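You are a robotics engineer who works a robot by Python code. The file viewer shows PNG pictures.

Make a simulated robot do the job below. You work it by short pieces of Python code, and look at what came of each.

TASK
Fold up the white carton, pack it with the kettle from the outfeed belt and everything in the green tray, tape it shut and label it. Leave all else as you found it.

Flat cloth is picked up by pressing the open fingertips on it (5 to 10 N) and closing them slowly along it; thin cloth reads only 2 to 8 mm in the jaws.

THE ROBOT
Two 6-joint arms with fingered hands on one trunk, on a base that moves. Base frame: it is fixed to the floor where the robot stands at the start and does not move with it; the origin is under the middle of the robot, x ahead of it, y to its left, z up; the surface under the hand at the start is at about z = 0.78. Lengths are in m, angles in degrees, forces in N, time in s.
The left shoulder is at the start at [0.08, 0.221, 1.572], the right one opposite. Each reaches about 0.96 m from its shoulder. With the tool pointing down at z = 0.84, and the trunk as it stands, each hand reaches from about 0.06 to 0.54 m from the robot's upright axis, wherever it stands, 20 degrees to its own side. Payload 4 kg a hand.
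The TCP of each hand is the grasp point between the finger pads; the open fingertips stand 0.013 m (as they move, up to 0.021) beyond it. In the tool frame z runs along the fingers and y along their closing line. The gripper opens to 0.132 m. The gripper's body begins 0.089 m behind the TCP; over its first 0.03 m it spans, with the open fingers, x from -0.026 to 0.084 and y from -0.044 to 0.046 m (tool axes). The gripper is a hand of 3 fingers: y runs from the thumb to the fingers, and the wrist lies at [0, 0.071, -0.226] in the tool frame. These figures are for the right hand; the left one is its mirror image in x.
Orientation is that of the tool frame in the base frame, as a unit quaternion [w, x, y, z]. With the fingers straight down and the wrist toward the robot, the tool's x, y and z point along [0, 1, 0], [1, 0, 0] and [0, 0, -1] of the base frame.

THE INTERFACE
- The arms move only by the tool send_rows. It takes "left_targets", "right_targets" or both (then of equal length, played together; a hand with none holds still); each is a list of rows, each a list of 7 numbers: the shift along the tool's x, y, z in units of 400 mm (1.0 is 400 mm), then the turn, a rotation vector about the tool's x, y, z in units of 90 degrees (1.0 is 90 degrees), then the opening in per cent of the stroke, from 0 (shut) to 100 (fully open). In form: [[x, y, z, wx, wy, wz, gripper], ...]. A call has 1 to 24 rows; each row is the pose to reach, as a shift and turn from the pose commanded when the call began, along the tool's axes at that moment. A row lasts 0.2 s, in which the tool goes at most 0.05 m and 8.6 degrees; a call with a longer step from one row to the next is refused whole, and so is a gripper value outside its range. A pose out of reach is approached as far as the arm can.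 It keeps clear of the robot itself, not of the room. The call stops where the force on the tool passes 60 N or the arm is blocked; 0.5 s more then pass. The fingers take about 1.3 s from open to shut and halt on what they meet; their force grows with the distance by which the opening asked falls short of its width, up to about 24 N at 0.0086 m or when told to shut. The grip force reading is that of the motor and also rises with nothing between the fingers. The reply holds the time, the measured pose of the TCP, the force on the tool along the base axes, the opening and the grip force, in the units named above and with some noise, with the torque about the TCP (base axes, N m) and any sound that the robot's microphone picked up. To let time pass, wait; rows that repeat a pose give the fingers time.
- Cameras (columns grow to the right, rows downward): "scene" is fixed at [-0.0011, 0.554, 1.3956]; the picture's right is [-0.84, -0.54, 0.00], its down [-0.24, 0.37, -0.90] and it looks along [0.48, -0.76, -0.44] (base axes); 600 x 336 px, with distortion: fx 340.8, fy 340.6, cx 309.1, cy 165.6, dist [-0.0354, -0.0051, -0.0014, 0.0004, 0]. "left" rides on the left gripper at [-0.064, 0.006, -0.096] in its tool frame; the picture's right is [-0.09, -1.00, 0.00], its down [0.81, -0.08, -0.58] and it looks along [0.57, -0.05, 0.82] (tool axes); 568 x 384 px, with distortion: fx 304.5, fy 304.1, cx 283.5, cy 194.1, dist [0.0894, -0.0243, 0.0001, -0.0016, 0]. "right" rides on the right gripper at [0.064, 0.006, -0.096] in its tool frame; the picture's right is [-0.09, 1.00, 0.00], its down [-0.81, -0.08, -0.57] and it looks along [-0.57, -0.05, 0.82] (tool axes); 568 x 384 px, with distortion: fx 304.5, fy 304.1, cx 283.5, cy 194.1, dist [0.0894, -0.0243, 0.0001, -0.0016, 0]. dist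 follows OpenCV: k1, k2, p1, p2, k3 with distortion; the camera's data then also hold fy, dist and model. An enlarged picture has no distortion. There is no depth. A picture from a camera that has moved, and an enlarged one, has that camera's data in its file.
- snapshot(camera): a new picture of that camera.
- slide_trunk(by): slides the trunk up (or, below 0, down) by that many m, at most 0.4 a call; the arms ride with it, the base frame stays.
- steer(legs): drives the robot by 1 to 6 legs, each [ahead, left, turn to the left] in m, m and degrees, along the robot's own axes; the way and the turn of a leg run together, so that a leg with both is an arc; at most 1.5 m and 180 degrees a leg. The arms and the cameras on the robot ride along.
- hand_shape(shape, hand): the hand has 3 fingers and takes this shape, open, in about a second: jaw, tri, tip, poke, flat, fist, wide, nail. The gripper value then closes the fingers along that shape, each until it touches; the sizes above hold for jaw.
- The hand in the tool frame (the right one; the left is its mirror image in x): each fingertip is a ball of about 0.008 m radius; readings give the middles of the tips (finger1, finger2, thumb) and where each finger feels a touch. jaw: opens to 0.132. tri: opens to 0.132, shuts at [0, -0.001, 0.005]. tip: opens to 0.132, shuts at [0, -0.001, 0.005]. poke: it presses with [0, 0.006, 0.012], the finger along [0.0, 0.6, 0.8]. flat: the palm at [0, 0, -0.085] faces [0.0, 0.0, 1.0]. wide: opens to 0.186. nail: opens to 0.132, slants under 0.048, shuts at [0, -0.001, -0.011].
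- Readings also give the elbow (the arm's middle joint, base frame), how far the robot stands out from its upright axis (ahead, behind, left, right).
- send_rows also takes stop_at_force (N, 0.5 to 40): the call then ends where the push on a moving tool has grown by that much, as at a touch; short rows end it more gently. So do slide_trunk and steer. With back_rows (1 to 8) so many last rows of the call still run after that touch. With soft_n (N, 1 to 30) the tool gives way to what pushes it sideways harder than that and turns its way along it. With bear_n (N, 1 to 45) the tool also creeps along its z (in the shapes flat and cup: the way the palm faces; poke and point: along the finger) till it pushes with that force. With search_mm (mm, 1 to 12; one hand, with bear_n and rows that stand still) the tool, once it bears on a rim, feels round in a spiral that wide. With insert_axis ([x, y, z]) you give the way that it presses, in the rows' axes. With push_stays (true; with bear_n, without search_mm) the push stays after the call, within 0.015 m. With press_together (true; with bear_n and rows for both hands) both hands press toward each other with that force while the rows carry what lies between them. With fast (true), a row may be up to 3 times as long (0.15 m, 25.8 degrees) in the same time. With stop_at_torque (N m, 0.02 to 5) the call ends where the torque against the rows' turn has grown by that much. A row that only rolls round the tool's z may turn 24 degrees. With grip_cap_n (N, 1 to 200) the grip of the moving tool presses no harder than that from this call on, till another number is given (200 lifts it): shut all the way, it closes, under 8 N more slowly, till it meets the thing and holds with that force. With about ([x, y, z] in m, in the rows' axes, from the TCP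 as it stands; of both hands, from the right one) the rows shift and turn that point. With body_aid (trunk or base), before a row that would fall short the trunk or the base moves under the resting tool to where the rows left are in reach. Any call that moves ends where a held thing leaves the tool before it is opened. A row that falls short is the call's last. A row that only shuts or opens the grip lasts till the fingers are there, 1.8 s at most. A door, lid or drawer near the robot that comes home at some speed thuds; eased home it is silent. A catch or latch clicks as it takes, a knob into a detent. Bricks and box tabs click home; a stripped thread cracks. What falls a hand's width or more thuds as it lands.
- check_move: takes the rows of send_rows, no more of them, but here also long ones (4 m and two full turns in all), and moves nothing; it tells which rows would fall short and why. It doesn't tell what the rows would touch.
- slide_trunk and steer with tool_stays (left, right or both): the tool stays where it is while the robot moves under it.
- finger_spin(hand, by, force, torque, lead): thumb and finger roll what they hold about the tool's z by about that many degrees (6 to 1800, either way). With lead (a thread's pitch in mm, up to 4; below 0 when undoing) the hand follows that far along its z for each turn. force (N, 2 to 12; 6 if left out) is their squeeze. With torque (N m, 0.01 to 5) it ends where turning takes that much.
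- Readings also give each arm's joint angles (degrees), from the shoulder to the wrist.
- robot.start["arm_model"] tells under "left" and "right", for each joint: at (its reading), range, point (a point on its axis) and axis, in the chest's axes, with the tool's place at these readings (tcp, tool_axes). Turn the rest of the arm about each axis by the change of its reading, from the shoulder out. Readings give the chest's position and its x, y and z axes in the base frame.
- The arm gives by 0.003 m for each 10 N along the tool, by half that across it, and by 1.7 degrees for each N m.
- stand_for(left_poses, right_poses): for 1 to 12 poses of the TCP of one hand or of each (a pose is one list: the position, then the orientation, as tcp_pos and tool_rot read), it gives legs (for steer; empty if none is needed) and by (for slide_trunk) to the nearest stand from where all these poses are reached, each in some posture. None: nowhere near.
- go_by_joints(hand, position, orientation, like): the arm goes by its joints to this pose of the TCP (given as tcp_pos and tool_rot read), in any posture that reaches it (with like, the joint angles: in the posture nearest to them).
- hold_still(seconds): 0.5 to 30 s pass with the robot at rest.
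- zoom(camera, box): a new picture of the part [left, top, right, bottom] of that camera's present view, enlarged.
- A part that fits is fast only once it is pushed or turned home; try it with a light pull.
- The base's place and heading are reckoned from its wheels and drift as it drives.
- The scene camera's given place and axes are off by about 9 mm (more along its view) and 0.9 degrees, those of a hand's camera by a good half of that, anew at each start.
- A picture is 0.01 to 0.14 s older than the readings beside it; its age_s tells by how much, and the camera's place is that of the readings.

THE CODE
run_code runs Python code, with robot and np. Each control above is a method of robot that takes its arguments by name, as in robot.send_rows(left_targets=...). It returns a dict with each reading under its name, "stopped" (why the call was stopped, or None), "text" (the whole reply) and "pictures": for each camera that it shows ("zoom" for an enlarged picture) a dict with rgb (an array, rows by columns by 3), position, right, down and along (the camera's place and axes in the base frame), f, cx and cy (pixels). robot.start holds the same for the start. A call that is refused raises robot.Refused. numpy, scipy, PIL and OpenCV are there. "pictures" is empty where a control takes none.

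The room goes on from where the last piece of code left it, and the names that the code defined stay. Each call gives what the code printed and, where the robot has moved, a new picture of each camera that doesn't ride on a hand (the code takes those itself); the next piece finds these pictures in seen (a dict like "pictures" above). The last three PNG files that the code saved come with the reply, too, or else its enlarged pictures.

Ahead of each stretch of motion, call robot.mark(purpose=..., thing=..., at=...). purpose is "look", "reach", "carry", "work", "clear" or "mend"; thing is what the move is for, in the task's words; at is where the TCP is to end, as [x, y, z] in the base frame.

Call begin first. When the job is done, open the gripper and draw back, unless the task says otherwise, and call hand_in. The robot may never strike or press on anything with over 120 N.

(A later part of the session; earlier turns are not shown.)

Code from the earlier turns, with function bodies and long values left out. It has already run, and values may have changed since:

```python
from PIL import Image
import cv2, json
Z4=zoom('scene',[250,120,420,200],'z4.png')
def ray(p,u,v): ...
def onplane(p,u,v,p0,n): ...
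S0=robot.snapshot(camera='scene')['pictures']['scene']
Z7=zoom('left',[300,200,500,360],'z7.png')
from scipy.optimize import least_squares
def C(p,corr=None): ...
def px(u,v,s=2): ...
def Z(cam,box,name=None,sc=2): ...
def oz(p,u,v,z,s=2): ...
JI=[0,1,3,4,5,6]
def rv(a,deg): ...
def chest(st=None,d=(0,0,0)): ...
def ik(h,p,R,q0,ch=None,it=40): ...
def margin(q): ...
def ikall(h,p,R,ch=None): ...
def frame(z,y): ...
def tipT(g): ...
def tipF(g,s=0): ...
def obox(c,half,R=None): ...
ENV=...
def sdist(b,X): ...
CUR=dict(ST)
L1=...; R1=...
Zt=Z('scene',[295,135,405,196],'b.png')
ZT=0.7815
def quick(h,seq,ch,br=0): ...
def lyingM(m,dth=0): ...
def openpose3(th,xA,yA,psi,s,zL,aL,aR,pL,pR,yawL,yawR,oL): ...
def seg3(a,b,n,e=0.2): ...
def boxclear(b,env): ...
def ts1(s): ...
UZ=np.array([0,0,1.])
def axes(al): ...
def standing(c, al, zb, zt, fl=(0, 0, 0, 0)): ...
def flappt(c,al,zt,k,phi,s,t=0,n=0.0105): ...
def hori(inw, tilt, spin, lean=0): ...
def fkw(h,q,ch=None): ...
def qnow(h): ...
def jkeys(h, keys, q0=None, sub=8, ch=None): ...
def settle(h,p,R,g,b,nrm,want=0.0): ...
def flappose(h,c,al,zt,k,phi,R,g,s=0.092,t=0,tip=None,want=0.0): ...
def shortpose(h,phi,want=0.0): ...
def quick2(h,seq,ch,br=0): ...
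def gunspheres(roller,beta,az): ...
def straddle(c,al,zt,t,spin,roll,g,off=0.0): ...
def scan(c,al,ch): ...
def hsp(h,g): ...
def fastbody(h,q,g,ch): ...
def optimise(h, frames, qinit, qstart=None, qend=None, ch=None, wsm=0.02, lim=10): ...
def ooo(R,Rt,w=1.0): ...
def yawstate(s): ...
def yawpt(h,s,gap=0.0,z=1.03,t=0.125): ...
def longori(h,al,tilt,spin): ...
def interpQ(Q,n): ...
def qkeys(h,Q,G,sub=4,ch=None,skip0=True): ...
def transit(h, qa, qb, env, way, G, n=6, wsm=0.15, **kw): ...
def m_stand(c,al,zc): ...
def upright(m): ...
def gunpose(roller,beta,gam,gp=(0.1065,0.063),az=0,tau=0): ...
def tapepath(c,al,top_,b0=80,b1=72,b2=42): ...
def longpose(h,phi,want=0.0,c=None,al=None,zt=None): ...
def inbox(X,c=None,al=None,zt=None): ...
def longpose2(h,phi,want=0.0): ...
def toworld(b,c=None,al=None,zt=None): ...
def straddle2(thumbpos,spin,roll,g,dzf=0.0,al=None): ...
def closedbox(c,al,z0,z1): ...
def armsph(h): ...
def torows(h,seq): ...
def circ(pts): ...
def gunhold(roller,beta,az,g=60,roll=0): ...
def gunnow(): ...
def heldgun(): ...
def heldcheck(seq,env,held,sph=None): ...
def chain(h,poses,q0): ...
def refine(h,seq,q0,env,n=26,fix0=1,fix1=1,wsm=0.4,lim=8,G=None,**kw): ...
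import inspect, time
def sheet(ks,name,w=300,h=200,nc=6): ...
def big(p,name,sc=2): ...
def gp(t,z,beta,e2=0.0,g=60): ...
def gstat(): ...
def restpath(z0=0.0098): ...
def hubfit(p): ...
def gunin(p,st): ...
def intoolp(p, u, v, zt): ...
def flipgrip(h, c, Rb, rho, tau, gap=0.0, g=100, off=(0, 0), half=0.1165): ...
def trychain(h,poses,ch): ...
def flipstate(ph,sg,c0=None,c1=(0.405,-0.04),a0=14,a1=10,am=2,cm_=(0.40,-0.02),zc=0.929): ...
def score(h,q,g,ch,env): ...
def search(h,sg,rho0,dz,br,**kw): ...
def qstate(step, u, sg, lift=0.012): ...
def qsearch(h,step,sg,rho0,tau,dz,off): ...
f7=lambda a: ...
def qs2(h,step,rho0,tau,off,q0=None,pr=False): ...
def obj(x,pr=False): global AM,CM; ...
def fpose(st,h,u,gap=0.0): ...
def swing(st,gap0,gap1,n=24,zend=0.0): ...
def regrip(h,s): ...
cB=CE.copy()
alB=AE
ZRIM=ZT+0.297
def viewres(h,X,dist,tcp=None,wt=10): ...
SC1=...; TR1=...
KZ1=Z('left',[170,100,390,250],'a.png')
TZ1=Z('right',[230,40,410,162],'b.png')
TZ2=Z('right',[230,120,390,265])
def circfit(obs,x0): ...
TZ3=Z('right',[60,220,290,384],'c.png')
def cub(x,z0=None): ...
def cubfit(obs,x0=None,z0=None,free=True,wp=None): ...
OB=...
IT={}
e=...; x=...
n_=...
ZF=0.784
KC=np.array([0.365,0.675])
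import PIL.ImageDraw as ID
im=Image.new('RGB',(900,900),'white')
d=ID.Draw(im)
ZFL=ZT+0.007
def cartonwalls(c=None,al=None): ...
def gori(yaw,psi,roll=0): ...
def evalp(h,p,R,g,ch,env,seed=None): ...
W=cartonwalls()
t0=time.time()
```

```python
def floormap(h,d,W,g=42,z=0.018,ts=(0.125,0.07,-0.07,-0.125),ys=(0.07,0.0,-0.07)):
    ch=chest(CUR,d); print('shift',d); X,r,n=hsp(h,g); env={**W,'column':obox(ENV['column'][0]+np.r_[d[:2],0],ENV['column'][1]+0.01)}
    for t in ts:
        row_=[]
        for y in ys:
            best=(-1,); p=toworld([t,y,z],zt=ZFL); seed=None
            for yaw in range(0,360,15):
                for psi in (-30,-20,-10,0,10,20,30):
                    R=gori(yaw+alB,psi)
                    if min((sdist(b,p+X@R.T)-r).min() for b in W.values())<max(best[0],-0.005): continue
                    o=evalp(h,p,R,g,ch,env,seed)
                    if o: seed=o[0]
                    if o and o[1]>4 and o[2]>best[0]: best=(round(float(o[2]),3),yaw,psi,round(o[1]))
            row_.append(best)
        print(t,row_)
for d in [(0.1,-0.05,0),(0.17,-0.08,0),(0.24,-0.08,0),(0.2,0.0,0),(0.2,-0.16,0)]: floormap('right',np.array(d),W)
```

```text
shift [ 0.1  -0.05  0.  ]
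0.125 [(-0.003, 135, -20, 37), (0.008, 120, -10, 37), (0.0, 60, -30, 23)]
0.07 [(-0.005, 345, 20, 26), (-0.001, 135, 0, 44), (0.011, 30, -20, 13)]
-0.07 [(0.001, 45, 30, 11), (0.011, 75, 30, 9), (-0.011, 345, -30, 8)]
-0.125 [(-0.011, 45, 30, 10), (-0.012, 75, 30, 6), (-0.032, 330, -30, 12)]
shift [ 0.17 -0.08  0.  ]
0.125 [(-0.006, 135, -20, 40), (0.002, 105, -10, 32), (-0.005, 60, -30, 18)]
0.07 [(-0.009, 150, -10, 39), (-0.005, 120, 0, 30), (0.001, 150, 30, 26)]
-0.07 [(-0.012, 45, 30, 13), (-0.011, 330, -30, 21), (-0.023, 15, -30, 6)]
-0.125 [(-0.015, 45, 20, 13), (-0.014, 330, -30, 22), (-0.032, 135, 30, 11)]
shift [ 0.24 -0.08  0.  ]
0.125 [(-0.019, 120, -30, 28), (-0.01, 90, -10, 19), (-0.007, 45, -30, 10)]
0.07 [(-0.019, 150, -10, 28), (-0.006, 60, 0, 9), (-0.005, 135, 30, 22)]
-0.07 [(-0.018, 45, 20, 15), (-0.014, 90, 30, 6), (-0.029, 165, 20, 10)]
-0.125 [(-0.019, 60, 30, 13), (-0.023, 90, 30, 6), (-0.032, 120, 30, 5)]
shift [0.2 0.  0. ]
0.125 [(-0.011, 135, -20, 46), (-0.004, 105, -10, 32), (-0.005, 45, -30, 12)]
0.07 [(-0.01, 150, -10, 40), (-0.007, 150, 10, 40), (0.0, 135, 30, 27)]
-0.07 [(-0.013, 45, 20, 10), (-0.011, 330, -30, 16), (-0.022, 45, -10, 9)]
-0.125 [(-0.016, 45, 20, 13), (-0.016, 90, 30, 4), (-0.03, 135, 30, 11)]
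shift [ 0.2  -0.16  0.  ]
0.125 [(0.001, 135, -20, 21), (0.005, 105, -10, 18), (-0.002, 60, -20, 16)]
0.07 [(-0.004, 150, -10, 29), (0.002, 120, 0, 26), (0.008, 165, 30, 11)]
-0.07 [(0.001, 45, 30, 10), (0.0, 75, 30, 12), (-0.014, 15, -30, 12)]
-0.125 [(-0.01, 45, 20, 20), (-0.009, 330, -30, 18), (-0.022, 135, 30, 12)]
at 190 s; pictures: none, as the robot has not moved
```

```python
def bestplace(h,p,g,ch,env,W,yaws=range(0,360,15),psis=(-30,-20,-10,0,10,20,30),rolls=(0,),held=None):
    X,r,n=hsp(h,g); best=(-1,); seed=None
    for yaw in yaws:
        for psi in psis:
            for ro in rolls:
                R=gori(yaw+alB,psi,ro)
                if min((sdist(b,p+X@R.T)-r).min() for b in W.values())<max(best[0],-0.005): continue
                o=evalp(h,p,R,g,ch,env,seed)
                if o: seed=o[0]
                if o and o[1]>4 and o[2]>best[0]: best=(round(float(o[2]),3),yaw,psi,ro,round(o[1]))
    return best
for d,z,rolls in [((0,0,0),0.03,(0,)),((0,0,0),0.045,(0,)),((0,0,0),0.03,(-12,0,12)),((0,-0.12,0),0.03,(0,)),((0,0,-0.05),0.045,(0,))]:
    ch=chest(CUR,d); print(d,z,rolls)
    for t in (0.13,0.09,0.05,0,-0.06,-0.1):
        print(t,[bestplace('right',toworld([t,y,z],zt=ZFL),42,ch,W,W,rolls=rolls) for y in (0.07,0.035,0,-0.035,-0.07)])
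```

```text
(0, 0, 0) 0.03 (0,)
0.13 [(-0.005, 300, 30, 0, 20), (0.001, 120, -20, 0, 30), (0.008, 105, -20, 0, 28), (0.012, 90, -20, 0, 25), (-0.018, 225, 20, 0, 17)]
0.09 [(0.008, 210, -10, 0, 23), (0.005, 300, 10, 0, 24), (0.006, 135, 0, 0, 33), (0.02, 105, 0, 0, 25), (0.008, 45, -20, 0, 10)]
0.05 [(0.008, 225, -20, 0, 31), (0.023, 300, 0, 0, 26), (0.005, 330, 0, 0, 15), (0.021, 60, 0, 0, 20), (0.015, 30, -20, 0, 18)]
0 [(0.005, 0, 30, 0, 18), (0.025, 15, 20, 0, 15), (0.03, 30, 10, 0, 12), (0.026, 345, -10, 0, 12), (0.022, 0, -20, 0, 11)]
-0.06 [(0.006, 30, 30, 0, 12), (0.036, 45, 30, 0, 12), (0.035, 60, 30, 0, 10), (0.032, 315, -30, 0, 14), (0.006, 330, -30, 0, 10)]
-0.1 [(0.001, 45, 30, 0, 8), (0.005, 60, 30, 0, 8), (-0.001, 315, -30, 0, 14), (-0.008, 315, -30, 0, 12), (-0.012, 315, -30, 0, 9)]
(0, 0, 0) 0.045 (0,)
0.13 [(-0.005, 300, 30, 0, 27), (0.0, 120, -20, 0, 36), (0.007, 105, -20, 0, 34), (0.012, 90, -20, 0, 31), (-0.004, 60, -30, 0, 16)]
0.09 [(0.008, 210, -10, 0, 21), (0.005, 300, 10, 0, 30), (0.005, 135, 0, 0, 38), (0.02, 105, 0, 0, 31), (0.008, 45, -20, 0, 20)]
0.05 [(0.008, 225, -20, 0, 37), (0.024, 300, 0, 0, 31), (0.006, 330, 0, 0, 19), (0.022, 60, 0, 0, 18), (0.015, 30, -20, 0, 13)]
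0 [(0.013, 15, 30, 0, 11), (0.025, 15, 20, 0, 10), (0.03, 30, 10, 0, 8), (0.025, 345, -10, 0, 9), (0.022, 0, -20, 0, 7)]
-0.06 [(0.006, 30, 30, 0, 7), (0.028, 45, 30, 0, 7), (0.031, 60, 30, 0, 8), (0.025, 315, -30, 0, 11), (0.006, 330, -30, 0, 6)]
-0.1 [(-0.014, 30, 30, 0, 4), (0.002, 60, 30, 0, 4), (-0.003, 315, -30, 0, 11), (-0.008, 315, -30, 0, 8), (-0.012, 315, -30, 0, 6)]
(0, 0, 0) 0.03 (-12, 0, 12)
0.13 [(-0.001, 120, -20, -12, 28), (0.012, 105, -20, -12, 31), (0.012, 90, -20, -12, 31), (0.012, 90, -20, 0, 25), (-0.003, 120, 0, 12, 14)]
0.09 [(0.008, 210, -10, 0, 23), (0.016, 300, 10, -12, 33), (0.018, 105, 0, -12, 26), (0.027, 45, -10, -12, 28), (0.018, 15, -20, -12, 17)]
0.05 [(0.013, 210, -20, -12, 24), (0.023, 300, 0, 0, 26), (0.023, 15, 0, -12, 20), (0.031, 345, -10, -12, 21), (0.025, 0, -20, -12, 19)]
0 [(0.009, 30, 30, -12, 17), (0.029, 60, 20, -12, 20), (0.031, 285, -20, -12, 22), (0.028, 300, -20, -12, 25), (0.022, 0, -20, 0, 11)]
-0.06 [(0.012, 0, 30, 12, 12), (0.036, 45, 30, 0, 12), (0.036, 30, 20, 12, 8), (0.037, 345, -20, 12, 8), (0.011, 345, -20, 12, 6)]
-0.1 [(0.006, 15, 30, 12, 7), (0.024, 30, 30, 12, 7), (0.03, 45, 30, 12, 6), (0.024, 330, -30, 12, 10), (0.009, 345, -30, 12, 4)]
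(0, -0.12, 0) 0.03 (0,)
0.13 [(-1,), (-0.003, 135, -30, 0, 9), (0.004, 120, -30, 0, 11), (0.013, 105, -30, 0, 7), (-0.022, 225, 30, 0, 4)]
0.09 [(0.013, 180, -10, 0, 10), (0.023, 150, -10, 0, 13), (0.022, 135, -10, 0, 16), (0.019, 120, -10, 0, 17), (0.013, 195, 30, 0, 6)]
0.05 [(0.003, 195, -10, 0, 15), (0.008, 165, 0, 0, 21), (0.011, 135, 0, 0, 15), (0.025, 120, 0, 0, 16), (-0.004, 165, 20, 0, 15)]
0 [(-0.004, 240, -20, 0, 15), (0.014, 285, -10, 0, 6), (0.004, 330, 0, 0, 10), (0.02, 75, 0, 0, 12), (0.013, 30, -10, 0, 8)]
-0.06 [(-0.012, 345, 20, 0, 30), (0.011, 285, -20, 0, 10), (0.027, 45, 10, 0, 14), (0.012, 60, 10, 0, 14), (0.016, 0, -20, 0, 14)]
-0.1 [(-0.008, 15, 30, 0, 18), (0.019, 45, 20, 0, 10), (0.016, 60, 20, 0, 14), (0.004, 75, 20, 0, 13), (0.003, 0, -30, 0, 10)]
(0, 0, -0.05) 0.045 (0,)
0.13 [(-0.031, 300, 30, 0, 44), (-0.022, 120, -10, 0, 44), (-0.008, 105, -10, 0, 38), (0.003, 90, -10, 0, 31), (-0.005, 60, -20, 0, 20)]
0.09 [(0.001, 330, 20, 0, 20), (-0.004, 315, 10, 0, 21), (-0.014, 105, 0, 0, 29), (0.006, 60, -10, 0, 13), (-0.002, 45, -20, 0, 10)]
0.05 [(-0.004, 0, 30, 0, 8), (0.006, 345, 10, 0, 7), (0.0, 330, 0, 0, 8), (0.003, 75, 10, 0, 11), (-0.003, 135, 30, 0, 32)]
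0 [(-0.028, 0, 30, 0, 5), (0.009, 300, -20, 0, 14), (0.01, 315, -20, 0, 7), (0.001, 75, 20, 0, 5), (-0.02, 120, 30, 0, 21)]
-0.06 [(-0.029, 345, 30, 0, 11), (-0.014, 300, -30, 0, 10), (-0.021, 300, -30, 0, 7), (-0.026, 300, -30, 0, 4), (-0.032, 60, -20, 0, 8)]
-0.1 [(-0.033, 345, 20, 0, 10), (-0.029, 345, 20, 0, 7), (-0.03, 315, -10, 0, 7), (-0.032, 120, 20, 0, 16), (-0.032, 150, 20, 0, 36)]
at 190 s; pictures: none, as the robot has not moved
```

```python
for nm,(u,v),z in [('a',(1169,291),0.8),('b',(1021,283),0.8),('c',(1040,218),0.8),('d',(1163,333),0.786),('e',(1020,316),0.786)]: print(nm,oz(Zt,u,v,z+0.002).round(4))
Image.fromarray(cv2.resize(np.hstack([cv2.resize(Z4['rgb'][90:250,430:600],(510,480)),cv2.resize(R1['rgb'][250:384,230:400],(510,480))]),None,fx=1.3,fy=1.3,interpolation=cv2.INTER_CUBIC)).save('a.png')
IT['LID SEAL']=np.array([0.348,-0.645,105,0.06,0.05,0.015])
def ibox(x,z0=ZF): return obox([x[0],x[1],z0+x[5]/2],[x[3]/2,x[4]/2,x[5]/2],rv(UZ,x[2]))
TRAYW={'t0':obox([0.52,-0.464,0.792],[0.215,0.004,0.01],rv(UZ,-1.9)),'t1':obox([0.515,-0.70,0.792],[0.215,0.004,0.01],rv(UZ,-1.9)),'t2':obox([0.733,-0.59,0.792],[0.004,0.12,0.01],rv(UZ,-1.9)),'t3':obox([0.303,-0.575,0.792],[0.004,0.12,0.01],rv(UZ,-1.9))}
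for nm,(u,v) in [('near rim a',(283,358)),('near rim b',(700,0)),('far rim a',(520,645)),('corner',(820,303)),('end rim',(745,5)),('robot end',(145,645))]: print(nm,oz(TR1,u,v,0.80).round(3))
def picks(k,ch,gone=(),psis=(-30,-20,-10,0,10,20,30),rolls=(-12,0,12),both=False):
    x=IT[k]; env={**{j:ibox(v) for j,v in IT.items() if j!=k and j not in gone},**TRAYW,'printer':ENV['printer'],'wall':ENV['wall']}; out=[]
    for dy in ((90,270,0,180) if both else (90,270)):
        w=x[4] if dy%180 else x[3]; g=min(100,(w+0.022)/0.132*100); seed=None
        for psi in psis:
            for ro in rolls:
                R=gori(x[2]+dy,psi,ro); low=min((R@t_)[2] for t_ in (tipT(g),tipF(g,1),tipF(g,-1)))
                z=max(ZF+0.0125-low,ZF+x[5]-0.022); p=np.r_[x[:2],z]
                o=evalp('right',p,R,g,ch,env,seed)
                if o: seed=o[0]
                if o and o[1]>3: out.append((dy,psi,ro,round(o[1]),round(float(o[2]),3),o[0]))
    return out
for d in [(0.09,-0.17,0),(0.12,-0.2,0),(0.15,-0.2,0),(0.06,-0.2,-0.03)]:
    ch=chest(CUR,d); print(d)
    for k in IT:
        o=picks(k,ch,gone=('KETTLE LID',),rolls=(0,),both=(k=='WHISTLE')); print('  ',k,[(a[0],a[1],a[3],int(a[5][6])) for a in o])
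```

```text
a [ 0.3184 -0.64    0.802 ]
b [ 0.3663 -0.6201  0.802 ]
c [ 0.3788 -0.6757  0.802 ]
d [ 0.3172 -0.6343  0.788 ]
e [ 0.3659 -0.6218  0.788 ]
near rim a [ 0.433 -0.454  0.8  ]
near rim b [ 0.702 -0.471  0.8  ]
far rim a [ 0.386 -0.697  0.8  ]
corner [ 0.714 -0.704  0.8  ]
end rim [ 0.728 -0.49   0.8  ]
robot end [ 0.306 -0.505  0.8  ]
(0.09, -0.17, 0)
   WHISTLE [(270, 10, 5, 127), (180, -30, 18, -47), (180, -20, 10, -57)]
   FILTER [(270, -30, 22, 125), (270, -20, 28, 135), (270, -10, 22, 149), (270, 0, 4, 167), (270, 20, 21, -150), (270, 30, 27, -135)]
   DESCALER [(90, -30, 15, -18), (90, -20, 8, -27), (270, 10, 22, 69), (270, 20, 31, 63), (270, 30, 30, 51)]
   POLISH [(90, -10, 5, 25), (90, 0, 17, 16), (90, 10, 18, 7), (90, 20, 18, -2), (90, 30, 13, -13), (270, -30, 10, 161), (270, -20, 4, -167), (270, -10, 19, -143), (270, 0, 27, -129), (270, 10, 36, -123), (270, 20, 40, -119), (270, 30, 28, -115)]
   CARE CLOTH [(90, 10, 17, 29), (90, 20, 24, 20), (90, 30, 24, 9), (270, -30, 15, -76), (270, -20, 27, -84), (270, -10, 37, -89), (270, 0, 36, -91), (270, 10, 24, -93)]
   KETTLE LID [(90, -30, 22, 107), (90, -20, 28, 104), (90, -10, 36, 100), (90, 0, 44, 95), (90, 10, 39, 90), (90, 20, 34, 85), (90, 30, 19, 81), (270, -30, 13, -11), (270, -20, 12, -24), (270, -10, 10, -36), (270, 0, 7, -47), (270, 10, 3, -56)]
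   LID SEAL [(90, -30, 22, 90), (90, -20, 33, 89), (90, -10, 38, 85), (90, 0, 39, 80), (90, 10, 40, 72), (90, 20, 42, 63), (90, 30, 32, 49), (270, -30, 34, -18), (270, -20, 31, -31), (270, -10, 28, -42), (270, 0, 25, -51), (270, 10, 21, -59), (270, 20, 20, -65)]
(0.12, -0.2, 0)
   WHISTLE [(270, -10, 9, 114), (270, 0, 18, 127), (270, 10, 13, 145), (270, 30, 10, -148), (180, -30, 28, -51), (180, -20, 27, -63), (180, -10, 16, -68)]
   FILTER [(270, -30, 35, 130), (270, -20, 28, 140), (270, -10, 17, 155), (270, 10, 8, -163), (270, 20, 25, -146), (270, 30, 31, -134)]
   DESCALER [(90, -30, 28, -20), (90, -20, 26, -31), (90, -10, 16, -39), (270, 0, 24, 78), (270, 10, 36, 74), (270, 20, 38, 67), (270, 30, 29, 55)]
   POLISH [(90, -20, 13, 36), (90, -10, 14, 28), (90, 0, 14, 19), (90, 10, 14, 10), (90, 20, 15, 0), (90, 30, 15, -10), (270, -30, 9, 162), (270, -20, 10, -162), (270, -10, 20, -136), (270, 0, 29, -124), (270, 10, 39, -119), (270, 20, 47, -117), (270, 30, 36, -115)]
   CARE CLOTH [(90, -10, 6, 46), (90, 0, 24, 40), (90, 10, 26, 32), (90, 20, 28, 22), (90, 30, 29, 11), (270, -30, 16, -74), (270, -20, 28, -83), (270, -10, 39, -88), (270, 0, 45, -92), (270, 10, 36, -94), (270, 20, 21, -95)]
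   KETTLE LID [(90, -30, 20, 106), (90, -20, 27, 102), (90, -10, 36, 97), (90, 0, 38, 92), (90, 10, 33, 86), (90, 20, 29, 82), (90, 30, 13, 83), (270, -30, 9, -4), (270, -20, 10, -18), (270, -10, 9, -31), (270, 0, 6, -43), (270, 10, 3, -53)]
   LID SEAL [(90, -30, 26, 91), (90, -20, 31, 88), (90, -10, 35, 83), (90, 0, 36, 77), (90, 10, 36, 69), (90, 20, 37, 58), (90, 30, 35, 43), (270, -30, 32, -15), (270, -20, 31, -29), (270, -10, 28, -41), (270, 0, 24, -51), (270, 10, 20, -60), (270, 20, 17, -67), (270, 30, 17, -71)]
(0.15, -0.2, 0)
   WHISTLE [(270, -20, 7, 110), (270, -10, 24, 121), (270, 0, 22, 130), (270, 10, 16, 145), (270, 30, 12, -157), (0, 20, 13, 27), (0, 30, 18, 17), (180, -30, 28, -55), (180, -20, 35, -66), (180, -10, 28, -73), (180, 0, 12, -75)]
   FILTER [(90, -10, 14, 7), (90, 0, 15, -2), (90, 10, 11, -11), (270, -30, 37, 130), (270, -20, 30, 139), (270, -10, 19, 152), (270, 10, 7, -165), (270, 20, 24, -147), (270, 30, 32, -135)]
   DESCALER [(90, -30, 36, -22), (90, -20, 35, -33), (90, -10, 28, -42), (90, 0, 15, -48), (270, -10, 18, 81), (270, 0, 33, 78), (270, 10, 42, 73), (270, 20, 41, 66), (270, 30, 31, 53)]
   POLISH [(90, -30, 7, 44), (90, -20, 11, 36), (90, -10, 11, 27), (90, 0, 12, 18), (90, 10, 12, 8), (90, 20, 12, -1), (90, 30, 13, -12), (270, -30, 17, 154), (270, -10, 18, -141), (270, 0, 28, -126), (270, 10, 38, -120), (270, 20, 48, -117), (270, 30, 43, -116)]
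   CARE CLOTH [(90, -10, 20, 46), (90, 0, 22, 39), (90, 10, 23, 30), (90, 20, 25, 20), (90, 30, 26, 9), (270, -30, 13, -80), (270, -20, 26, -87), (270, -10, 38, -91), (270, 0, 48, -94), (270, 10, 43, -97), (270, 20, 31, -98), (270, 30, 8, -95)]
   KETTLE LID [(90, -30, 17, 102), (90, -20, 23, 97), (90, -10, 32, 91), (90, 0, 36, 84), (90, 10, 30, 76), (90, 20, 26, 67), (90, 30, 23, 57), (270, -30, 11, -3), (270, -20, 12, -18), (270, -10, 11, -33), (270, 0, 9, -45), (270, 10, 5, -56)]
   LID SEAL [(90, -30, 24, 88), (90, -20, 28, 85), (90, -10, 29, 79), (90, 0, 29, 72), (90, 10, 28, 63), (90, 20, 28, 51), (90, 30, 26, 35), (270, -30, 36, -17), (270, -20, 34, -31), (270, -10, 31, -44), (270, 0, 27, -54), (270, 10, 22, -63), (270, 20, 18, -70), (270, 30, 16, -75)]
(0.06, -0.2, -0.03)
   WHISTLE [(270, 0, 4, 126), (270, 10, 12, 149), (270, 30, 7, -143), (180, -30, 25, -53), (180, -20, 17, -62)]
   FILTER [(270, -30, 32, 138), (270, -20, 23, 149), (270, -10, 9, 162), (270, 10, 7, -164), (270, 20, 21, -150), (270, 30, 32, -139)]
   DESCALER [(90, -30, 21, -20), (90, -20, 15, -30), (270, 0, 16, 81), (270, 10, 31, 80), (270, 20, 38, 74), (270, 30, 29, 65)]
   POLISH [(90, -10, 14, 30), (90, 0, 13, 22), (90, 10, 13, 14), (90, 20, 13, 5), (90, 30, 14, -4), (270, -20, 19, -148), (270, -10, 26, -134), (270, 0, 35, -126), (270, 10, 43, -123), (270, 20, 44, -120), (270, 30, 32, -118)]
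   CARE CLOTH [(90, 0, 19, 45), (90, 10, 26, 38), (90, 20, 28, 30), (90, 30, 30, 19), (270, -30, 25, -75), (270, -20, 36, -83), (270, -10, 46, -88), (270, 0, 42, -92), (270, 10, 31, -94), (270, 20, 10, -92)]
   KETTLE LID [(90, -30, 23, 116), (90, -20, 30, 113), (90, -10, 39, 110), (90, 0, 41, 107), (90, 10, 37, 106), (90, 20, 30, 109), (90, 30, 16, 125), (270, -30, 4, -9), (270, -20, 3, -21)]
   LID SEAL [(90, -30, 27, 101), (90, -20, 32, 98), (90, -10, 39, 94), (90, 0, 47, 89), (90, 10, 49, 84), (90, 20, 37, 77), (90, 30, 24, 66), (270, -30, 24, -16), (270, -20, 22, -28), (270, -10, 19, -39), (270, 0, 16, -49), (270, 10, 13, -57), (270, 20, 10, -63), (270, 30, 11, -68)]
at 190 s; pictures: a.png
```

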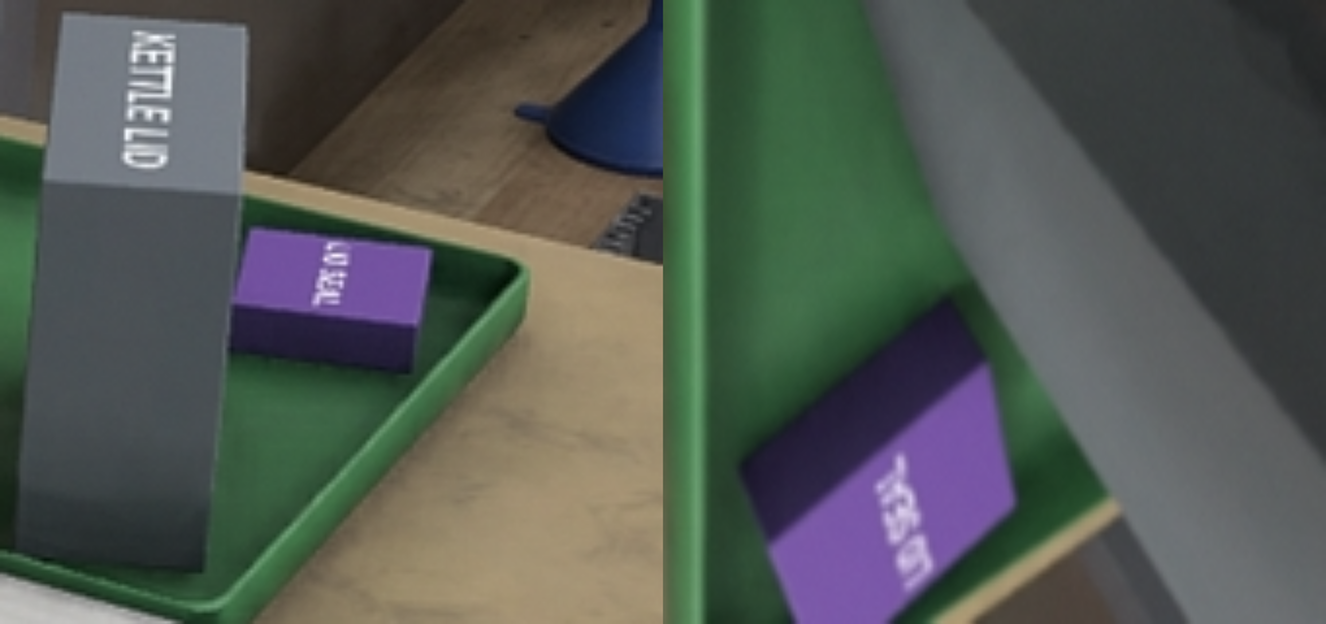

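```python
IT['LID SEAL']=np.array([0.352,-0.657,110,0.057,0.052,0.018])
D=np.array([0.12,-0.2,0]); ch=chest(CUR,D)
def placemap(z,g,yaws,psis=(-20,-10,0,10,20)):
    for t in (0.135,0.115,0.095,0.07):
        print(t,[bestplace('right',toworld([t,y,z],zt=ZFL),g,ch,W,W,yaws=yaws,psis=psis)[:3] for y in (0.075,0.05,0.025,0,-0.025,-0.05,-0.075)])
for yaws in ((90,),(105,120),(135,150),(180,),(0,),(270,300)):
    print('yaws',yaws); placemap(0.02,48,yaws)
```

```text
yaws (90,)
0.135 [(-1,), (-1,), (-1,), (-1,), (-1,), (-1,), (-1,)]
0.115 [(-1,), (-1,), (-1,), (-1,), (-1,), (-1,), (-1,)]
0.095 [(-1,), (-1,), (-1,), (-1,), (-1,), (-1,), (-1,)]
0.07 [(-1,), (-1,), (-1,), (-1,), (-1,), (0.002, 90, -10), (-1,)]
yaws (105, 120)
0.135 [(-1,), (-1,), (-1,), (-1,), (-0.007, 120, -20), (-0.0, 105, -20), (-1,)]
0.115 [(-1,), (-1,), (-1,), (0.012, 120, -20), (-0.015, 120, -20), (-0.01, 120, -10), (-1,)]
0.095 [(-1,), (-1,), (-1,), (-0.0, 120, -20), (0.007, 120, -10), (0.002, 105, -10), (-1,)]
0.07 [(-1,), (-1,), (0.014, 120, -20), (0.021, 120, -10), (0.019, 105, -10), (0.005, 120, 0), (-1,)]
yaws (135, 150)
0.135 [(-1,), (-1,), (-1,), (-1,), (-1,), (-1,), (-1,)]
0.115 [(-1,), (0.001, 150, -20), (0.007, 135, -20), (-0.005, 150, -10), (-0.008, 135, -10), (-1,), (-1,)]
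0.095 [(-1,), (-0.003, 150, -20), (0.011, 150, -10), (0.008, 135, -10), (0.004, 150, 0), (-0.003, 135, 0), (-1,)]
0.07 [(-0.001, 150, -20), (0.016, 150, -10), (0.02, 135, -10), (0.017, 150, 0), (0.012, 135, 0), (0.002, 150, 10), (-1,)]
yaws (180,)
0.135 [(-1,), (-1,), (-1,), (-1,), (-1,), (-1,), (-1,)]
0.115 [(-1,), (-1,), (-1,), (-1,), (-1,), (-1,), (-1,)]
0.095 [(-0.01, 180, -20), (0.001, 180, -10), (0.007, 180, 0), (-0.01, 180, 0), (0.004, 180, 10), (-1,), (-1,)]
0.07 [(0.011, 180, -10), (0.015, 180, 0), (0.002, 180, 0), (0.017, 180, 10), (-0.006, 180, 10), (0.009, 180, 20), (-1,)]
yaws (0,)
0.135 [(-1,), (-1,), (-1,), (-1,), (-1,), (-1,), (-1,)]
0.115 [(-1,), (-1,), (-1,), (-1,), (-1,), (-1,), (-1,)]
0.095 [(-1,), (-1,), (-1,), (-1,), (-1,), (-1,), (-1,)]
0.07 [(-1,), (-1,), (-1,), (-1,), (-1,), (-1,), (-1,)]
yaws (270, 300)
0.135 [(-1,), (-1,), (-0.023, 270, 10), (-0.036, 270, 10), (-0.045, 270, 10), (-1,), (-1,)]
0.115 [(-1,), (-0.024, 270, 20), (-0.036, 270, 20), (-0.033, 270, 0), (-0.045, 270, 20), (-1,), (-1,)]
0.095 [(-1,), (-0.017, 270, 10), (-0.033, 300, 10), (-0.039, 270, 10), (-0.044, 270, 10), (-1,), (-1,)]
0.07 [(-1,), (-0.01, 270, 0), (-0.032, 270, 0), (-0.032, 300, 0), (-0.041, 300, 0), (-1,), (-1,)]
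at 190 s; pictures: none, as the robot has not moved
```

```python
n_=axes(-3)[0]; K0=np.r_[KC,0.583]; sd=axes(87)[0]
for p_,pts in [(Z7,[(483,590),(482,620),(480,655),(478,688)]),(KZ1,[(232,419),(170,432),(110,444),(55,450)])]:
    for u,v in pts:
        X=onplane(C(p_),*px(u,v),np.r_[KC,0]+n_*0.0,n_); print(round((X-K0)@sd,4),round(X[2]-0.583,4),end=' | ')
    print()
KZ2=Z('left',[170,160,250,214],'a.png')
```

```text
0.0924 0.1102 | 0.1017 0.1199 | 0.1132 0.1307 | 0.1241 0.1407 | 
0.0876 0.1103 | 0.099 0.1231 | 0.1103 0.1347 | 0.1255 0.1414 |
at 190 s; pictures: a.png
```

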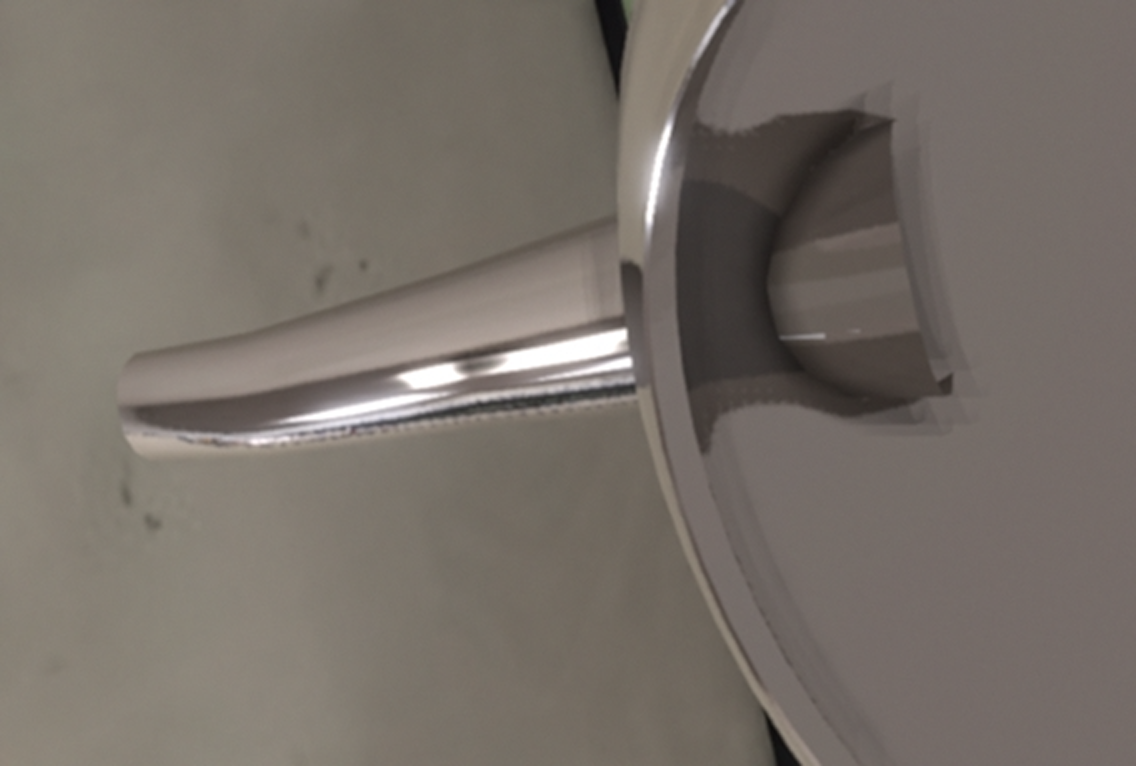

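```python
KT=np.array([-0.04,0.0])
def grasps(k,ch,gone=()):
    x=IT[k]; env={**{j:ibox(v) for j,v in IT.items() if j!=k and j not in gone},**TRAYW,'printer':ENV['printer'],'wall':ENV['wall']}; out=[]
    for dy in (90,270,0,180):
        w=x[4] if dy%180 else x[3]; g=min(100,(w+0.02)/0.132*100); seed=None
        for psi in ((-10,-5,0,5) if x[5]<0.02 else (-25,-18,-10,0,10)):
            R=gori(x[2]+dy,psi,0); low=min((R@t_)[2] for t_ in (tipT(g),tipF(g,1),tipF(g,-1)))
            z=max(ZF+0.013-low,ZF+x[5]-(0.02 if k=='KETTLE LID' else 0.009)); p=np.r_[x[:2]-(R@[0,0,0.005])[:2],z]
            o=evalp('right',p,R,g,ch,env,seed)
            if o: seed=o[0]
            if o and o[1]>6 and o[2]>0.003 and o[0][6]<-10: out.append(dict(dy=dy,psi=psi,m=o[1],c=o[2],q=o[0],p=p,R=R,g=g,w=w))
    return out
def placepose(k,G,t,y,yaw,z0):
    # yaw: azimuth of tool y in the carton's frame
    x=IT[k]; Q_=rv(UZ,yaw+alB-(x[2]+G['dy'])); c=toworld([t,y,0],zt=z0)
    return c+Q_@(G['p']-np.r_[x[:2],ZF]),Q_@G['R'],np.r_[c[:2],yaw+alB-G['dy'],x[3:]]
def foot(xw): return inbox(cub(xw)[1])[:,:2]
def footok(xw,others,lane=True):
    b=ibox(xw,0); F=foot(xw); s=min(0.162-F[:,0].max(),0.112-np.abs(F[:,1]).max())
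    s=min(s,sdist(b,toworld([KT[0],KT[1],0],zt=0.005))-0.075-0.008)
    if lane: s=min(s,0.05-F[:,1].max())
    for o in others:
        P=cub(o,0)[1]; P=np.vstack([P*u+np.roll(P,1,0)*(1-u) for u in np.linspace(0,1,6)])+UZ*0.005; s=min(s,(np.abs((P-b[0])@b[2])[:,:2]-b[1][:2]).max(1).min()-0.004)
    return s
def pscore(k,G,t,y,yaw,z0,ch,env,seed=None):
    p,R,xw=placepose(k,G,t,y,yaw,z0); o=evalp('right',p,R,G['g'],ch,env,seed)
    if not o: return -99,None,xw
    return min(o[1],o[2]*900,G['m']+3),o[0],xw
def bestfor(k,Gs,z0,ch,env,cands,fo=None):
    best=(-99,); seed=None
    for G in Gs:
        for t,y,yaw in cands(G):
            xw=placepose(k,G,t,y,yaw,z0)[2]
            if fo and fo(xw)<0: continue
            s,q,xw=pscore(k,G,t,y,yaw,z0,ch,env,seed)
            if q is not None: seed=q
            if s>best[0]: best=(s,G,t,y,yaw,q,xw)
    return best
t0=time.time(); rng=np.random.default_rng(1)
for D in [(0.12,-0.2,0),(0.13,-0.15,0),(0.17,-0.18,0)]:
    ch=chest(CUR,D); GS={k:grasps(k,ch,gone=('KETTLE LID',) if k=='LID SEAL' else ()) for k in IT}; print(D,{k:[(G['dy'],G['psi']) for G in v] for k,v in GS.items()})
    for k,box in (('CARE CLOTH',(0.09,0.125,-0.005,0.025)),('LID SEAL',(0.06,0.10,-0.07,-0.04)),('DESCALER',(0.09,0.125,-0.005,0.025)),('FILTER',(0.06,0.10,-0.07,-0.04))):
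        b=bestfor(k,GS[k],ZFL,ch,W,lambda G:[(rng.uniform(*box[:2]),rng.uniform(*box[2:]),rng.uniform(95,185)) for _ in range(60)],lambda xw:footok(xw,[]))
        if len(b)>1: print('  ',k,round(b[0],1),b[1]['dy'],b[1]['psi'],np.round(b[2:5],3),b[5][JI].round())
    k='KETTLE LID'; b=bestfor(k,GS[k],ZFL,ch,W,lambda G:[(rng.uniform(0.06,0.11),rng.uniform(0.055,0.085),(180 if G['dy']%180==0 else 90)+rng.uniform(-12,12)) for _ in range(40)],lambda xw:footok(xw,[],False))
    if len(b)>1: print('  ',k,round(b[0],1),b[1]['dy'],b[1]['psi'],np.round(b[2:5],3),b[5][JI].round())
print(time.time()-t0)
```

```text
(0.12, -0.2, 0) {'WHISTLE': [(180, -25), (180, -18), (180, -10)], 'FILTER': [], 'DESCALER': [(90, -25), (90, -18), (90, -10), (180, -10), (180, 0), (180, 10)], 'POLISH': [(270, -18), (270, -10), (270, 0), (270, 10)], 'CARE CLOTH': [(180, -10), (180, -5), (180, 0), (180, 5)], 'KETTLE LID': [(270, -25), (270, -18), (270, -10), (270, 0), (0, -18), (0, -10), (0, 0), (0, 10)], 'LID SEAL': []}
   CARE CLOTH 10.3 180 -10 [  0.09    0.003 132.907] [-62.  26.  30. -47. -64. -52.]
   DESCALER 9.0 90 -10 [  0.095   0.006 133.796] [-62.  28.  27. -48. -62. -52.]
   KETTLE LID 3.4 0 -18 [  0.076   0.083 179.457] [ -62.   14.   62.  -33.  -42. -102.]
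(0.13, -0.15, 0) {'WHISTLE': [(180, -25), (180, -18), (180, -10)], 'FILTER': [], 'DESCALER': [(90, -25), (90, -18), (90, -10), (180, -10), (180, 0), (180, 10)], 'POLISH': [(270, -10), (270, 0), (270, 10)], 'CARE CLOTH': [(180, -10), (180, -5)], 'KETTLE LID': [(270, -25), (270, -18), (270, -10), (270, 0), (270, 10), (0, -10), (0, 0), (0, 10)], 'LID SEAL': []}
   CARE CLOTH 10.1 180 -10 [  0.105   0.008 117.389] [-60.  22.  38. -42. -74. -46.]
   DESCALER 10.8 90 -10 [  0.114  -0.001 111.07 ] [-59.  24.  34. -41. -75. -42.]
   KETTLE LID -2.2 0 -10 [  0.084   0.076 168.267] [-63.  10.  68. -39. -57. -96.]
(0.17, -0.18, 0) {'WHISTLE': [(180, -25), (180, -18), (180, -10), (180, 0)], 'FILTER': [], 'DESCALER': [(90, -25), (90, -18), (90, -10), (90, 0), (180, -10), (180, 0), (180, 10)], 'POLISH': [(270, -10), (270, 0), (270, 10)], 'CARE CLOTH': [(180, -10), (180, -5), (180, 0), (180, 5)], 'KETTLE LID': [(270, -25), (270, -18), (270, -10), (270, 0), (270, 10), (0, -10), (0, 0), (0, 10)], 'LID SEAL': []}
   CARE CLOTH 11.1 180 -5 [  0.104  -0.001 124.933] [-65.  24.  34. -41. -74. -51.]
   DESCALER 11.6 90 -10 [  0.119   0.012 121.743] [-65.  26.  30. -42. -72. -44.]
   KETTLE LID -5.5 0 -10 [  0.086   0.077 184.266] [ -67.   10.   68.  -34.  -50. -108.]
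38.50611138343811
at 190 s; pictures: none, as the robot has not moved
```

```python
def grasps(k,ch,gone=(),pr=False,cmin=0.001,extra=0.016):
    x=IT[k]; env={**{j:ibox(v) for j,v in IT.items() if j!=k and j not in gone},**TRAYW,'printer':ENV['printer'],'wall':ENV['wall']}; out=[]
    for dy in (90,270,0,180):
        w=x[4] if dy%180 else x[3]; g=min(100,(w+extra)/0.132*100); seed=None
        for psi in ((-10,-5,0,5,10) if x[5]<0.02 else (-25,-18,-10,0,10,18,25)):
            R=gori(x[2]+dy,psi,0); low=min((R@t_)[2] for t_ in (tipT(g),tipF(g,1),tipF(g,-1)))
            z=max(ZF+0.013-low,ZF+x[5]-(0.02 if k=='KETTLE LID' else 0.009)); p=np.r_[x[:2]-(R@[0,0,0.005])[:2],z]
            o=evalp('right',p,R,g,ch,env,seed)
            if o: seed=o[0]
            if o and o[1]>6 and o[2]>cmin: out.append(dict(dy=dy,psi=psi,m=o[1],c=o[2],q=o[0],p=p,R=R,g=g,w=w))
    if pr: print(k,[(G['dy'],G['psi'],round(G['m']),round(G['c']*1000),int(G['q'][6])) for G in out])
    return out
D=np.array([0.14,-0.19,0]); ch=chest(CUR,D)
GS={k:grasps(k,ch,gone=('KETTLE LID',) if k=='LID SEAL' else (),pr=True,cmin=-0.01) for k in IT}
t0=time.time(); LIDC=[]
for G in GS['KETTLE LID']:
    if G['q'][6]>-10: continue
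    X,r,n=hsp('right',G['g']); seed=None
    for _ in range(1500):
        t,y,yaw=rng.uniform(-0.13,0.135),rng.uniform(-0.085,0.085),rng.uniform(30,230)
        p,R,xw=placepose('KETTLE LID',G,t,y,yaw,ZFL); F=foot(xw)
        if np.abs(F[:,0]).max()>0.16 or np.abs(F[:,1]).max()>0.11: continue
        if max(sdist(ibox(xw,0),toworld([kt,ky,0],zt=0.005)) for kt in (-0.045,0.045) for ky in (-0.012,0.012))<0.085: continue
        if min((sdist(b,p+X@R.T)-r).min() for b in W.values())<0.006: continue
        s,q,xw=pscore('KETTLE LID',G,t,y,yaw,ZFL,ch,W,seed)
        if q is not None: seed=q
        if s>5: LIDC.append((round(s,1),G['dy'],G['psi'],round(t,3),round(y,3),round(yaw)))
LIDC.sort(reverse=True); print(len(LIDC),time.time()-t0)
for l in LIDC[:40]: print([float(v) for v in l],end=' ')
```

```text
WHISTLE [(270, -10, 21, 0, 120), (270, 0, 23, 0, 129), (270, 10, 16, 0, 143), (270, 18, 10, 1, 162), (0, 25, 12, 12, 21), (180, -25, 31, 22, -62), (180, -18, 33, 25, -69), (180, -10, 27, 27, -74), (180, 0, 10, 26, -75)]
FILTER [(90, 0, 6, 5, -2), (270, -25, 34, -8, 133), (270, -18, 29, -6, 140), (270, -10, 21, -5, 150), (270, 18, 20, -1, -152), (270, 25, 28, 0, -142), (0, -10, 18, -10, 67), (0, 10, 41, -10, 55), (0, 18, 45, -8, 47), (0, 25, 48, -7, 39), (180, 10, 22, -9, -72)]
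DESCALER [(90, -25, 33, 13, -28), (90, -18, 31, 14, -35), (90, -10, 25, 15, -42), (90, 0, 8, 13, -47), (270, -10, 9, 16, 78), (270, 0, 29, 20, 78), (270, 10, 39, 19, 73), (270, 18, 43, 18, 67), (270, 25, 36, 17, 59), (180, -10, 17, 8, -155), (180, 0, 23, 8, -138), (180, 10, 30, 7, -128), (180, 18, 31, 5, -122), (180, 25, 22, 4, -117)]
POLISH [(90, -25, 12, 17, 39), (90, -18, 13, 19, 34), (90, -10, 12, 21, 27), (90, 0, 13, 24, 17), (90, 10, 13, 24, 8), (90, 18, 13, 24, 0), (90, 25, 13, 25, -7), (270, -10, 18, 25, -144), (270, 0, 27, 23, -128), (270, 10, 38, 23, -122), (270, 18, 45, 23, -119), (270, 25, 46, 23, -117), (0, -25, 27, 8, 91), (0, -18, 37, 9, 90), (0, -10, 42, 10, 88), (0, 0, 49, 11, 83), (0, 10, 49, 11, 76), (0, 18, 41, 11, 69), (0, 25, 33, 11, 62), (180, -25, 31, 3, -23), (180, -18, 29, 2, -31), (180, -10, 27, 2, -40), (180, 0, 24, 2, -49), (180, 10, 21, 2, -57), (180, 18, 21, 1, -61)]
CARE CLOTH [(90, -10, 13, 1, 45), (90, -5, 21, 1, 42), (90, 0, 23, 1, 38), (90, 5, 23, 1, 34), (90, 10, 24, 1, 30), (270, -10, 37, 0, -92), (270, -5, 42, 0, -93), (270, 0, 47, 0, -94), (270, 5, 44, 0, -96), (270, 10, 40, 0, -97), (0, -10, 45, 27, 110), (0, -5, 41, 28, 110), (0, 0, 36, 29, 111), (0, 5, 31, 29, 113), (0, 10, 26, 29, 115), (180, -10, 19, 28, -18), (180, -5, 19, 29, -22), (180, 0, 20, 30, -26), (180, 5, 17, 29, -30), (180, 10, 9, 28, -34)]
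KETTLE LID [(90, -25, 20, 59, 101), (90, -18, 25, 60, 97), (90, -10, 32, 61, 93), (90, 0, 37, 61, 86), (90, 10, 32, 59, 79), (90, 18, 28, 58, 72), (90, 25, 26, 57, 66), (270, -25, 12, 63, -13), (270, -18, 12, 63, -23), (270, -10, 11, 63, -34), (270, 0, 8, 63, -47), (0, -25, 13, 57, 159), (0, -10, 24, 60, -133), (0, 0, 33, 60, -117), (0, 10, 37, 58, -113), (0, 18, 41, 56, -114), (0, 25, 37, 55, -115)]
LID SEAL [(90, -10, 32, -4, 77), (90, -5, 31, -4, 74), (90, 0, 31, -4, 70), (90, 5, 30, -4, 66), (90, 10, 30, -4, 61), (270, -10, 34, 0, -49), (270, -5, 32, 0, -54), (270, 0, 29, 0, -59), (270, 5, 27, 0, -63), (270, 10, 24, 0, -67), (0, 0, 15, -8, -156), (0, 5, 23, -8, -144), (0, 10, 28, -8, -136), (180, 10, 8, -9, -3)]
69 3.9851112365722656
[20.2, 0.0, -10.0, 0.097, -0.014, 110.0] [18.6, 0.0, -10.0, 0.088, 0.002, 122.0] [15.8, 0.0, -10.0, 0.071, -0.017, 103.0] [14.5, 270.0, -18.0, 0.098, -0.017, 97.0] [14.3, 270.0, -10.0, 0.098, -0.025, 107.0] [14.3, 270.0, -10.0, 0.096, 0.003, 128.0] [13.5, 0.0, -10.0, 0.111, -0.022, 110.0] [13.4, 270.0, -10.0, 0.076, 0.047, 167.0] [13.4, 0.0, -10.0, 0.113, -0.009, 111.0] [13.0, 270.0, -18.0, 0.1, 0.039, 138.0] [12.9, 270.0, -10.0, 0.1, -0.037, 85.0] [12.3, 270.0, -10.0, 0.093, -0.038, 90.0] [12.2, 270.0, -10.0, 0.102, -0.027, 87.0] [12.0, 270.0, -10.0, 0.095, 0.032, 157.0] [11.4, 270.0, 0.0, 0.102, -0.034, 133.0] [11.4, 270.0, 0.0, 0.099, -0.026, 116.0] [11.4, 270.0, 0.0, 0.098, -0.013, 133.0] [11.4, 270.0, 0.0, 0.092, 0.005, 148.0] [11.4, 270.0, 0.0, 0.089, 0.043, 194.0] [11.4, 270.0, 0.0, 0.084, -0.002, 143.0] [11.4, 270.0, 0.0, 0.083, -0.007, 162.0] [11.4, 270.0, 0.0, 0.079, 0.039, 192.0] [11.4, 270.0, 0.0, 0.079, 0.024, 184.0] [11.4, 270.0, 0.0, 0.078, 0.038, 189.0] [11.4, 270.0, 0.0, 0.074, 0.033, 183.0] [11.3, 270.0, 0.0, 0.09, -0.005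, 167.0] [11.0, 270.0, -25.0, 0.099, -0.036, 89.0] [11.0, 270.0, -25.0, 0.094, -0.039, 87.0] [10.7, 270.0, -18.0, 0.091, 0.051, 135.0] [10.5, 270.0, -10.0, 0.083, 0.023, 156.0] [9.8, 0.0, -10.0, 0.071, 0.011, 121.0] [9.6, 0.0, -10.0, 0.092, 0.02, 128.0] [9.5, 270.0, 0.0, 0.083, 0.032, 205.0] [9.5, 0.0, -10.0, 0.098, 0.022, 129.0] [9.2, 0.0, 0.0, 0.093, -0.038, 129.0] [9.0, 0.0, -10.0, 0.094, 0.027, 134.0] [8.7, 270.0, -10.0, 0.094, -0.042, 94.0] [8.3, 0.0, 0.0, 0.069, -0.02, 88.0] [8.1, 270.0, 0.0, 0.093, 0.037, 171.0] [8.1, 270.0, 0.0, 0.077, -0.0, 179.0]
at 190 s; pictures: none, as the robot has not moved
```

```python
def hand_spheres(h,g):
    m=1 if h=='right' else -1; a=g/100
    S=[((0,0.018,-0.108),0.028,'palm'),((0,-0.017,-0.108),0.028,'palm'),((0,0.017,-0.13),0.03,'palm'),((0,-0.012,-0.13),0.03,'palm'),((m*0.069,0.007,-0.108),0.02,'cam'),((m*0.045,0.005,-0.122),0.014,'cam'),
       ((0,0.012,-0.155),0.037,'flange'),((0,0.028,-0.176),0.039,'flange'),((0,0.048,-0.2),0.04,'flange')]
    def seg(pts,rs,n):
        for (a_,b_),(ra,rb) in zip(zip(pts[:-1],pts[1:]),zip(rs[:-1],rs[1:])):
            for t in (0,.33,.66): S.append((np.array(a_)*(1-t)+np.array(b_)*t,ra*(1-t)+rb*t,n))
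    tT,dz=tipT(g),np.array([0,0,-0.018*max(0,a-1)/0.41])
    seg([(0,-0.032,-0.087),(0,-0.036-0.024*a,-0.042-0.006*a),tT+dz],[0.012,0.013,0.008],'thumb'); S.append((tT+dz,0.008,'tip'))
    for s in (1,-1):
        seg([(0.012*s,0.032,-0.087),(0.012*s,0.036+0.022*a,-0.043-0.007*a),tipF(g,s)+dz],[0.011,0.012,0.008],'fing'); S.append((tipF(g,s)+dz,0.008,'tip'))
    return S
_HC={}
def hsp(h,g):
    k=(h,round(g))
    if k not in _HC:
        S=hand_spheres(h,k[1]); _HC[k]=(np.array([s[0] for s in S],float),np.array([s[1] for s in S]),np.array([s[2] for s in S]))
    return _HC[k]
def sample(k,Gs,N,z0=None,smin=5,tr=(0.04,0.14),yr=(-0.09,0.09),yawr=(60,230),env=None,ch_=None):
    out=[]; z0=ZFL if z0 is None else z0; env=env or W
    for G in Gs:
        X,r,n=hsp('right',G['g']); seed=None
        for _ in range(N):
            t,y,yaw=rng.uniform(*tr),rng.uniform(*yr),rng.uniform(*yawr)
            p,R,xw=placepose(k,G,t,y,yaw,z0); F=foot(xw)
            if np.abs(F[:,0]).max()>0.159 or np.abs(F[:,1]).max()>0.109: continue
            if sdist(ibox(xw,0),toworld([KT[0],KT[1],0],zt=0.005))<0.083: continue
            if min((sdist(b,p+X@R.T)-r).min() for b in env.values())<smin/900: continue
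            s,q,xw=pscore(k,G,t,y,yaw,z0,ch_ or ch,env,seed)
            if q is not None: seed=q
            if s>smin: out.append(dict(s=s,G=G,t=t,y=y,yaw=yaw,q=q,xw=xw,k=k))
    return out
t0=time.time()
GS={k:grasps(k,ch,gone=('KETTLE LID',) if k=='LID SEAL' else (),cmin=-0.0015) for k in IT}
neg=lambda k:[G for G in GS[k] if G['q'][6]<0]
SM={k:sample(k,neg(k),n) for k,n in (('KETTLE LID',2500),('CARE CLOTH',1200),('LID SEAL',2000),('DESCALER',1200),('POLISH',1200))}
print({k:len(v) for k,v in SM.items()},time.time()-t0)
im=Image.new('RGB',(1500,560),'white'); d=ID.Draw(im)
for i,(k,v) in enumerate(SM.items()):
    f=lambda t,y:(i*300+150-y*1200,300-t*1200); d.text((i*300+20,10),k,fill='black'); d.rectangle([f(0.163,0.113),f(-0.163,-0.113)],outline='black'); d.ellipse([f(KT[0]+0.075,0.075),f(KT[0]-0.075,-0.075)],outline='gray')
    for o in sorted(v,key=lambda o:o['s']):
        col='red' if o['s']<8 else 'orange' if o['s']<12 else 'green'; a_=np.radians(o['yaw']-o['G']['dy']); u=np.array([np.cos(a_),np.sin(a_)])*0.008
        d.line([f(o['t']-u[0],o['y']-u[1]),f(o['t']+u[0],o['y']+u[1])],fill=col)
im.save('a.png')
```

```text
{'KETTLE LID': 250, 'CARE CLOTH': 185, 'LID SEAL': 195, 'DESCALER': 132, 'POLISH': 193} 160.34520530700684
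at 190 s; pictures: a.png
```

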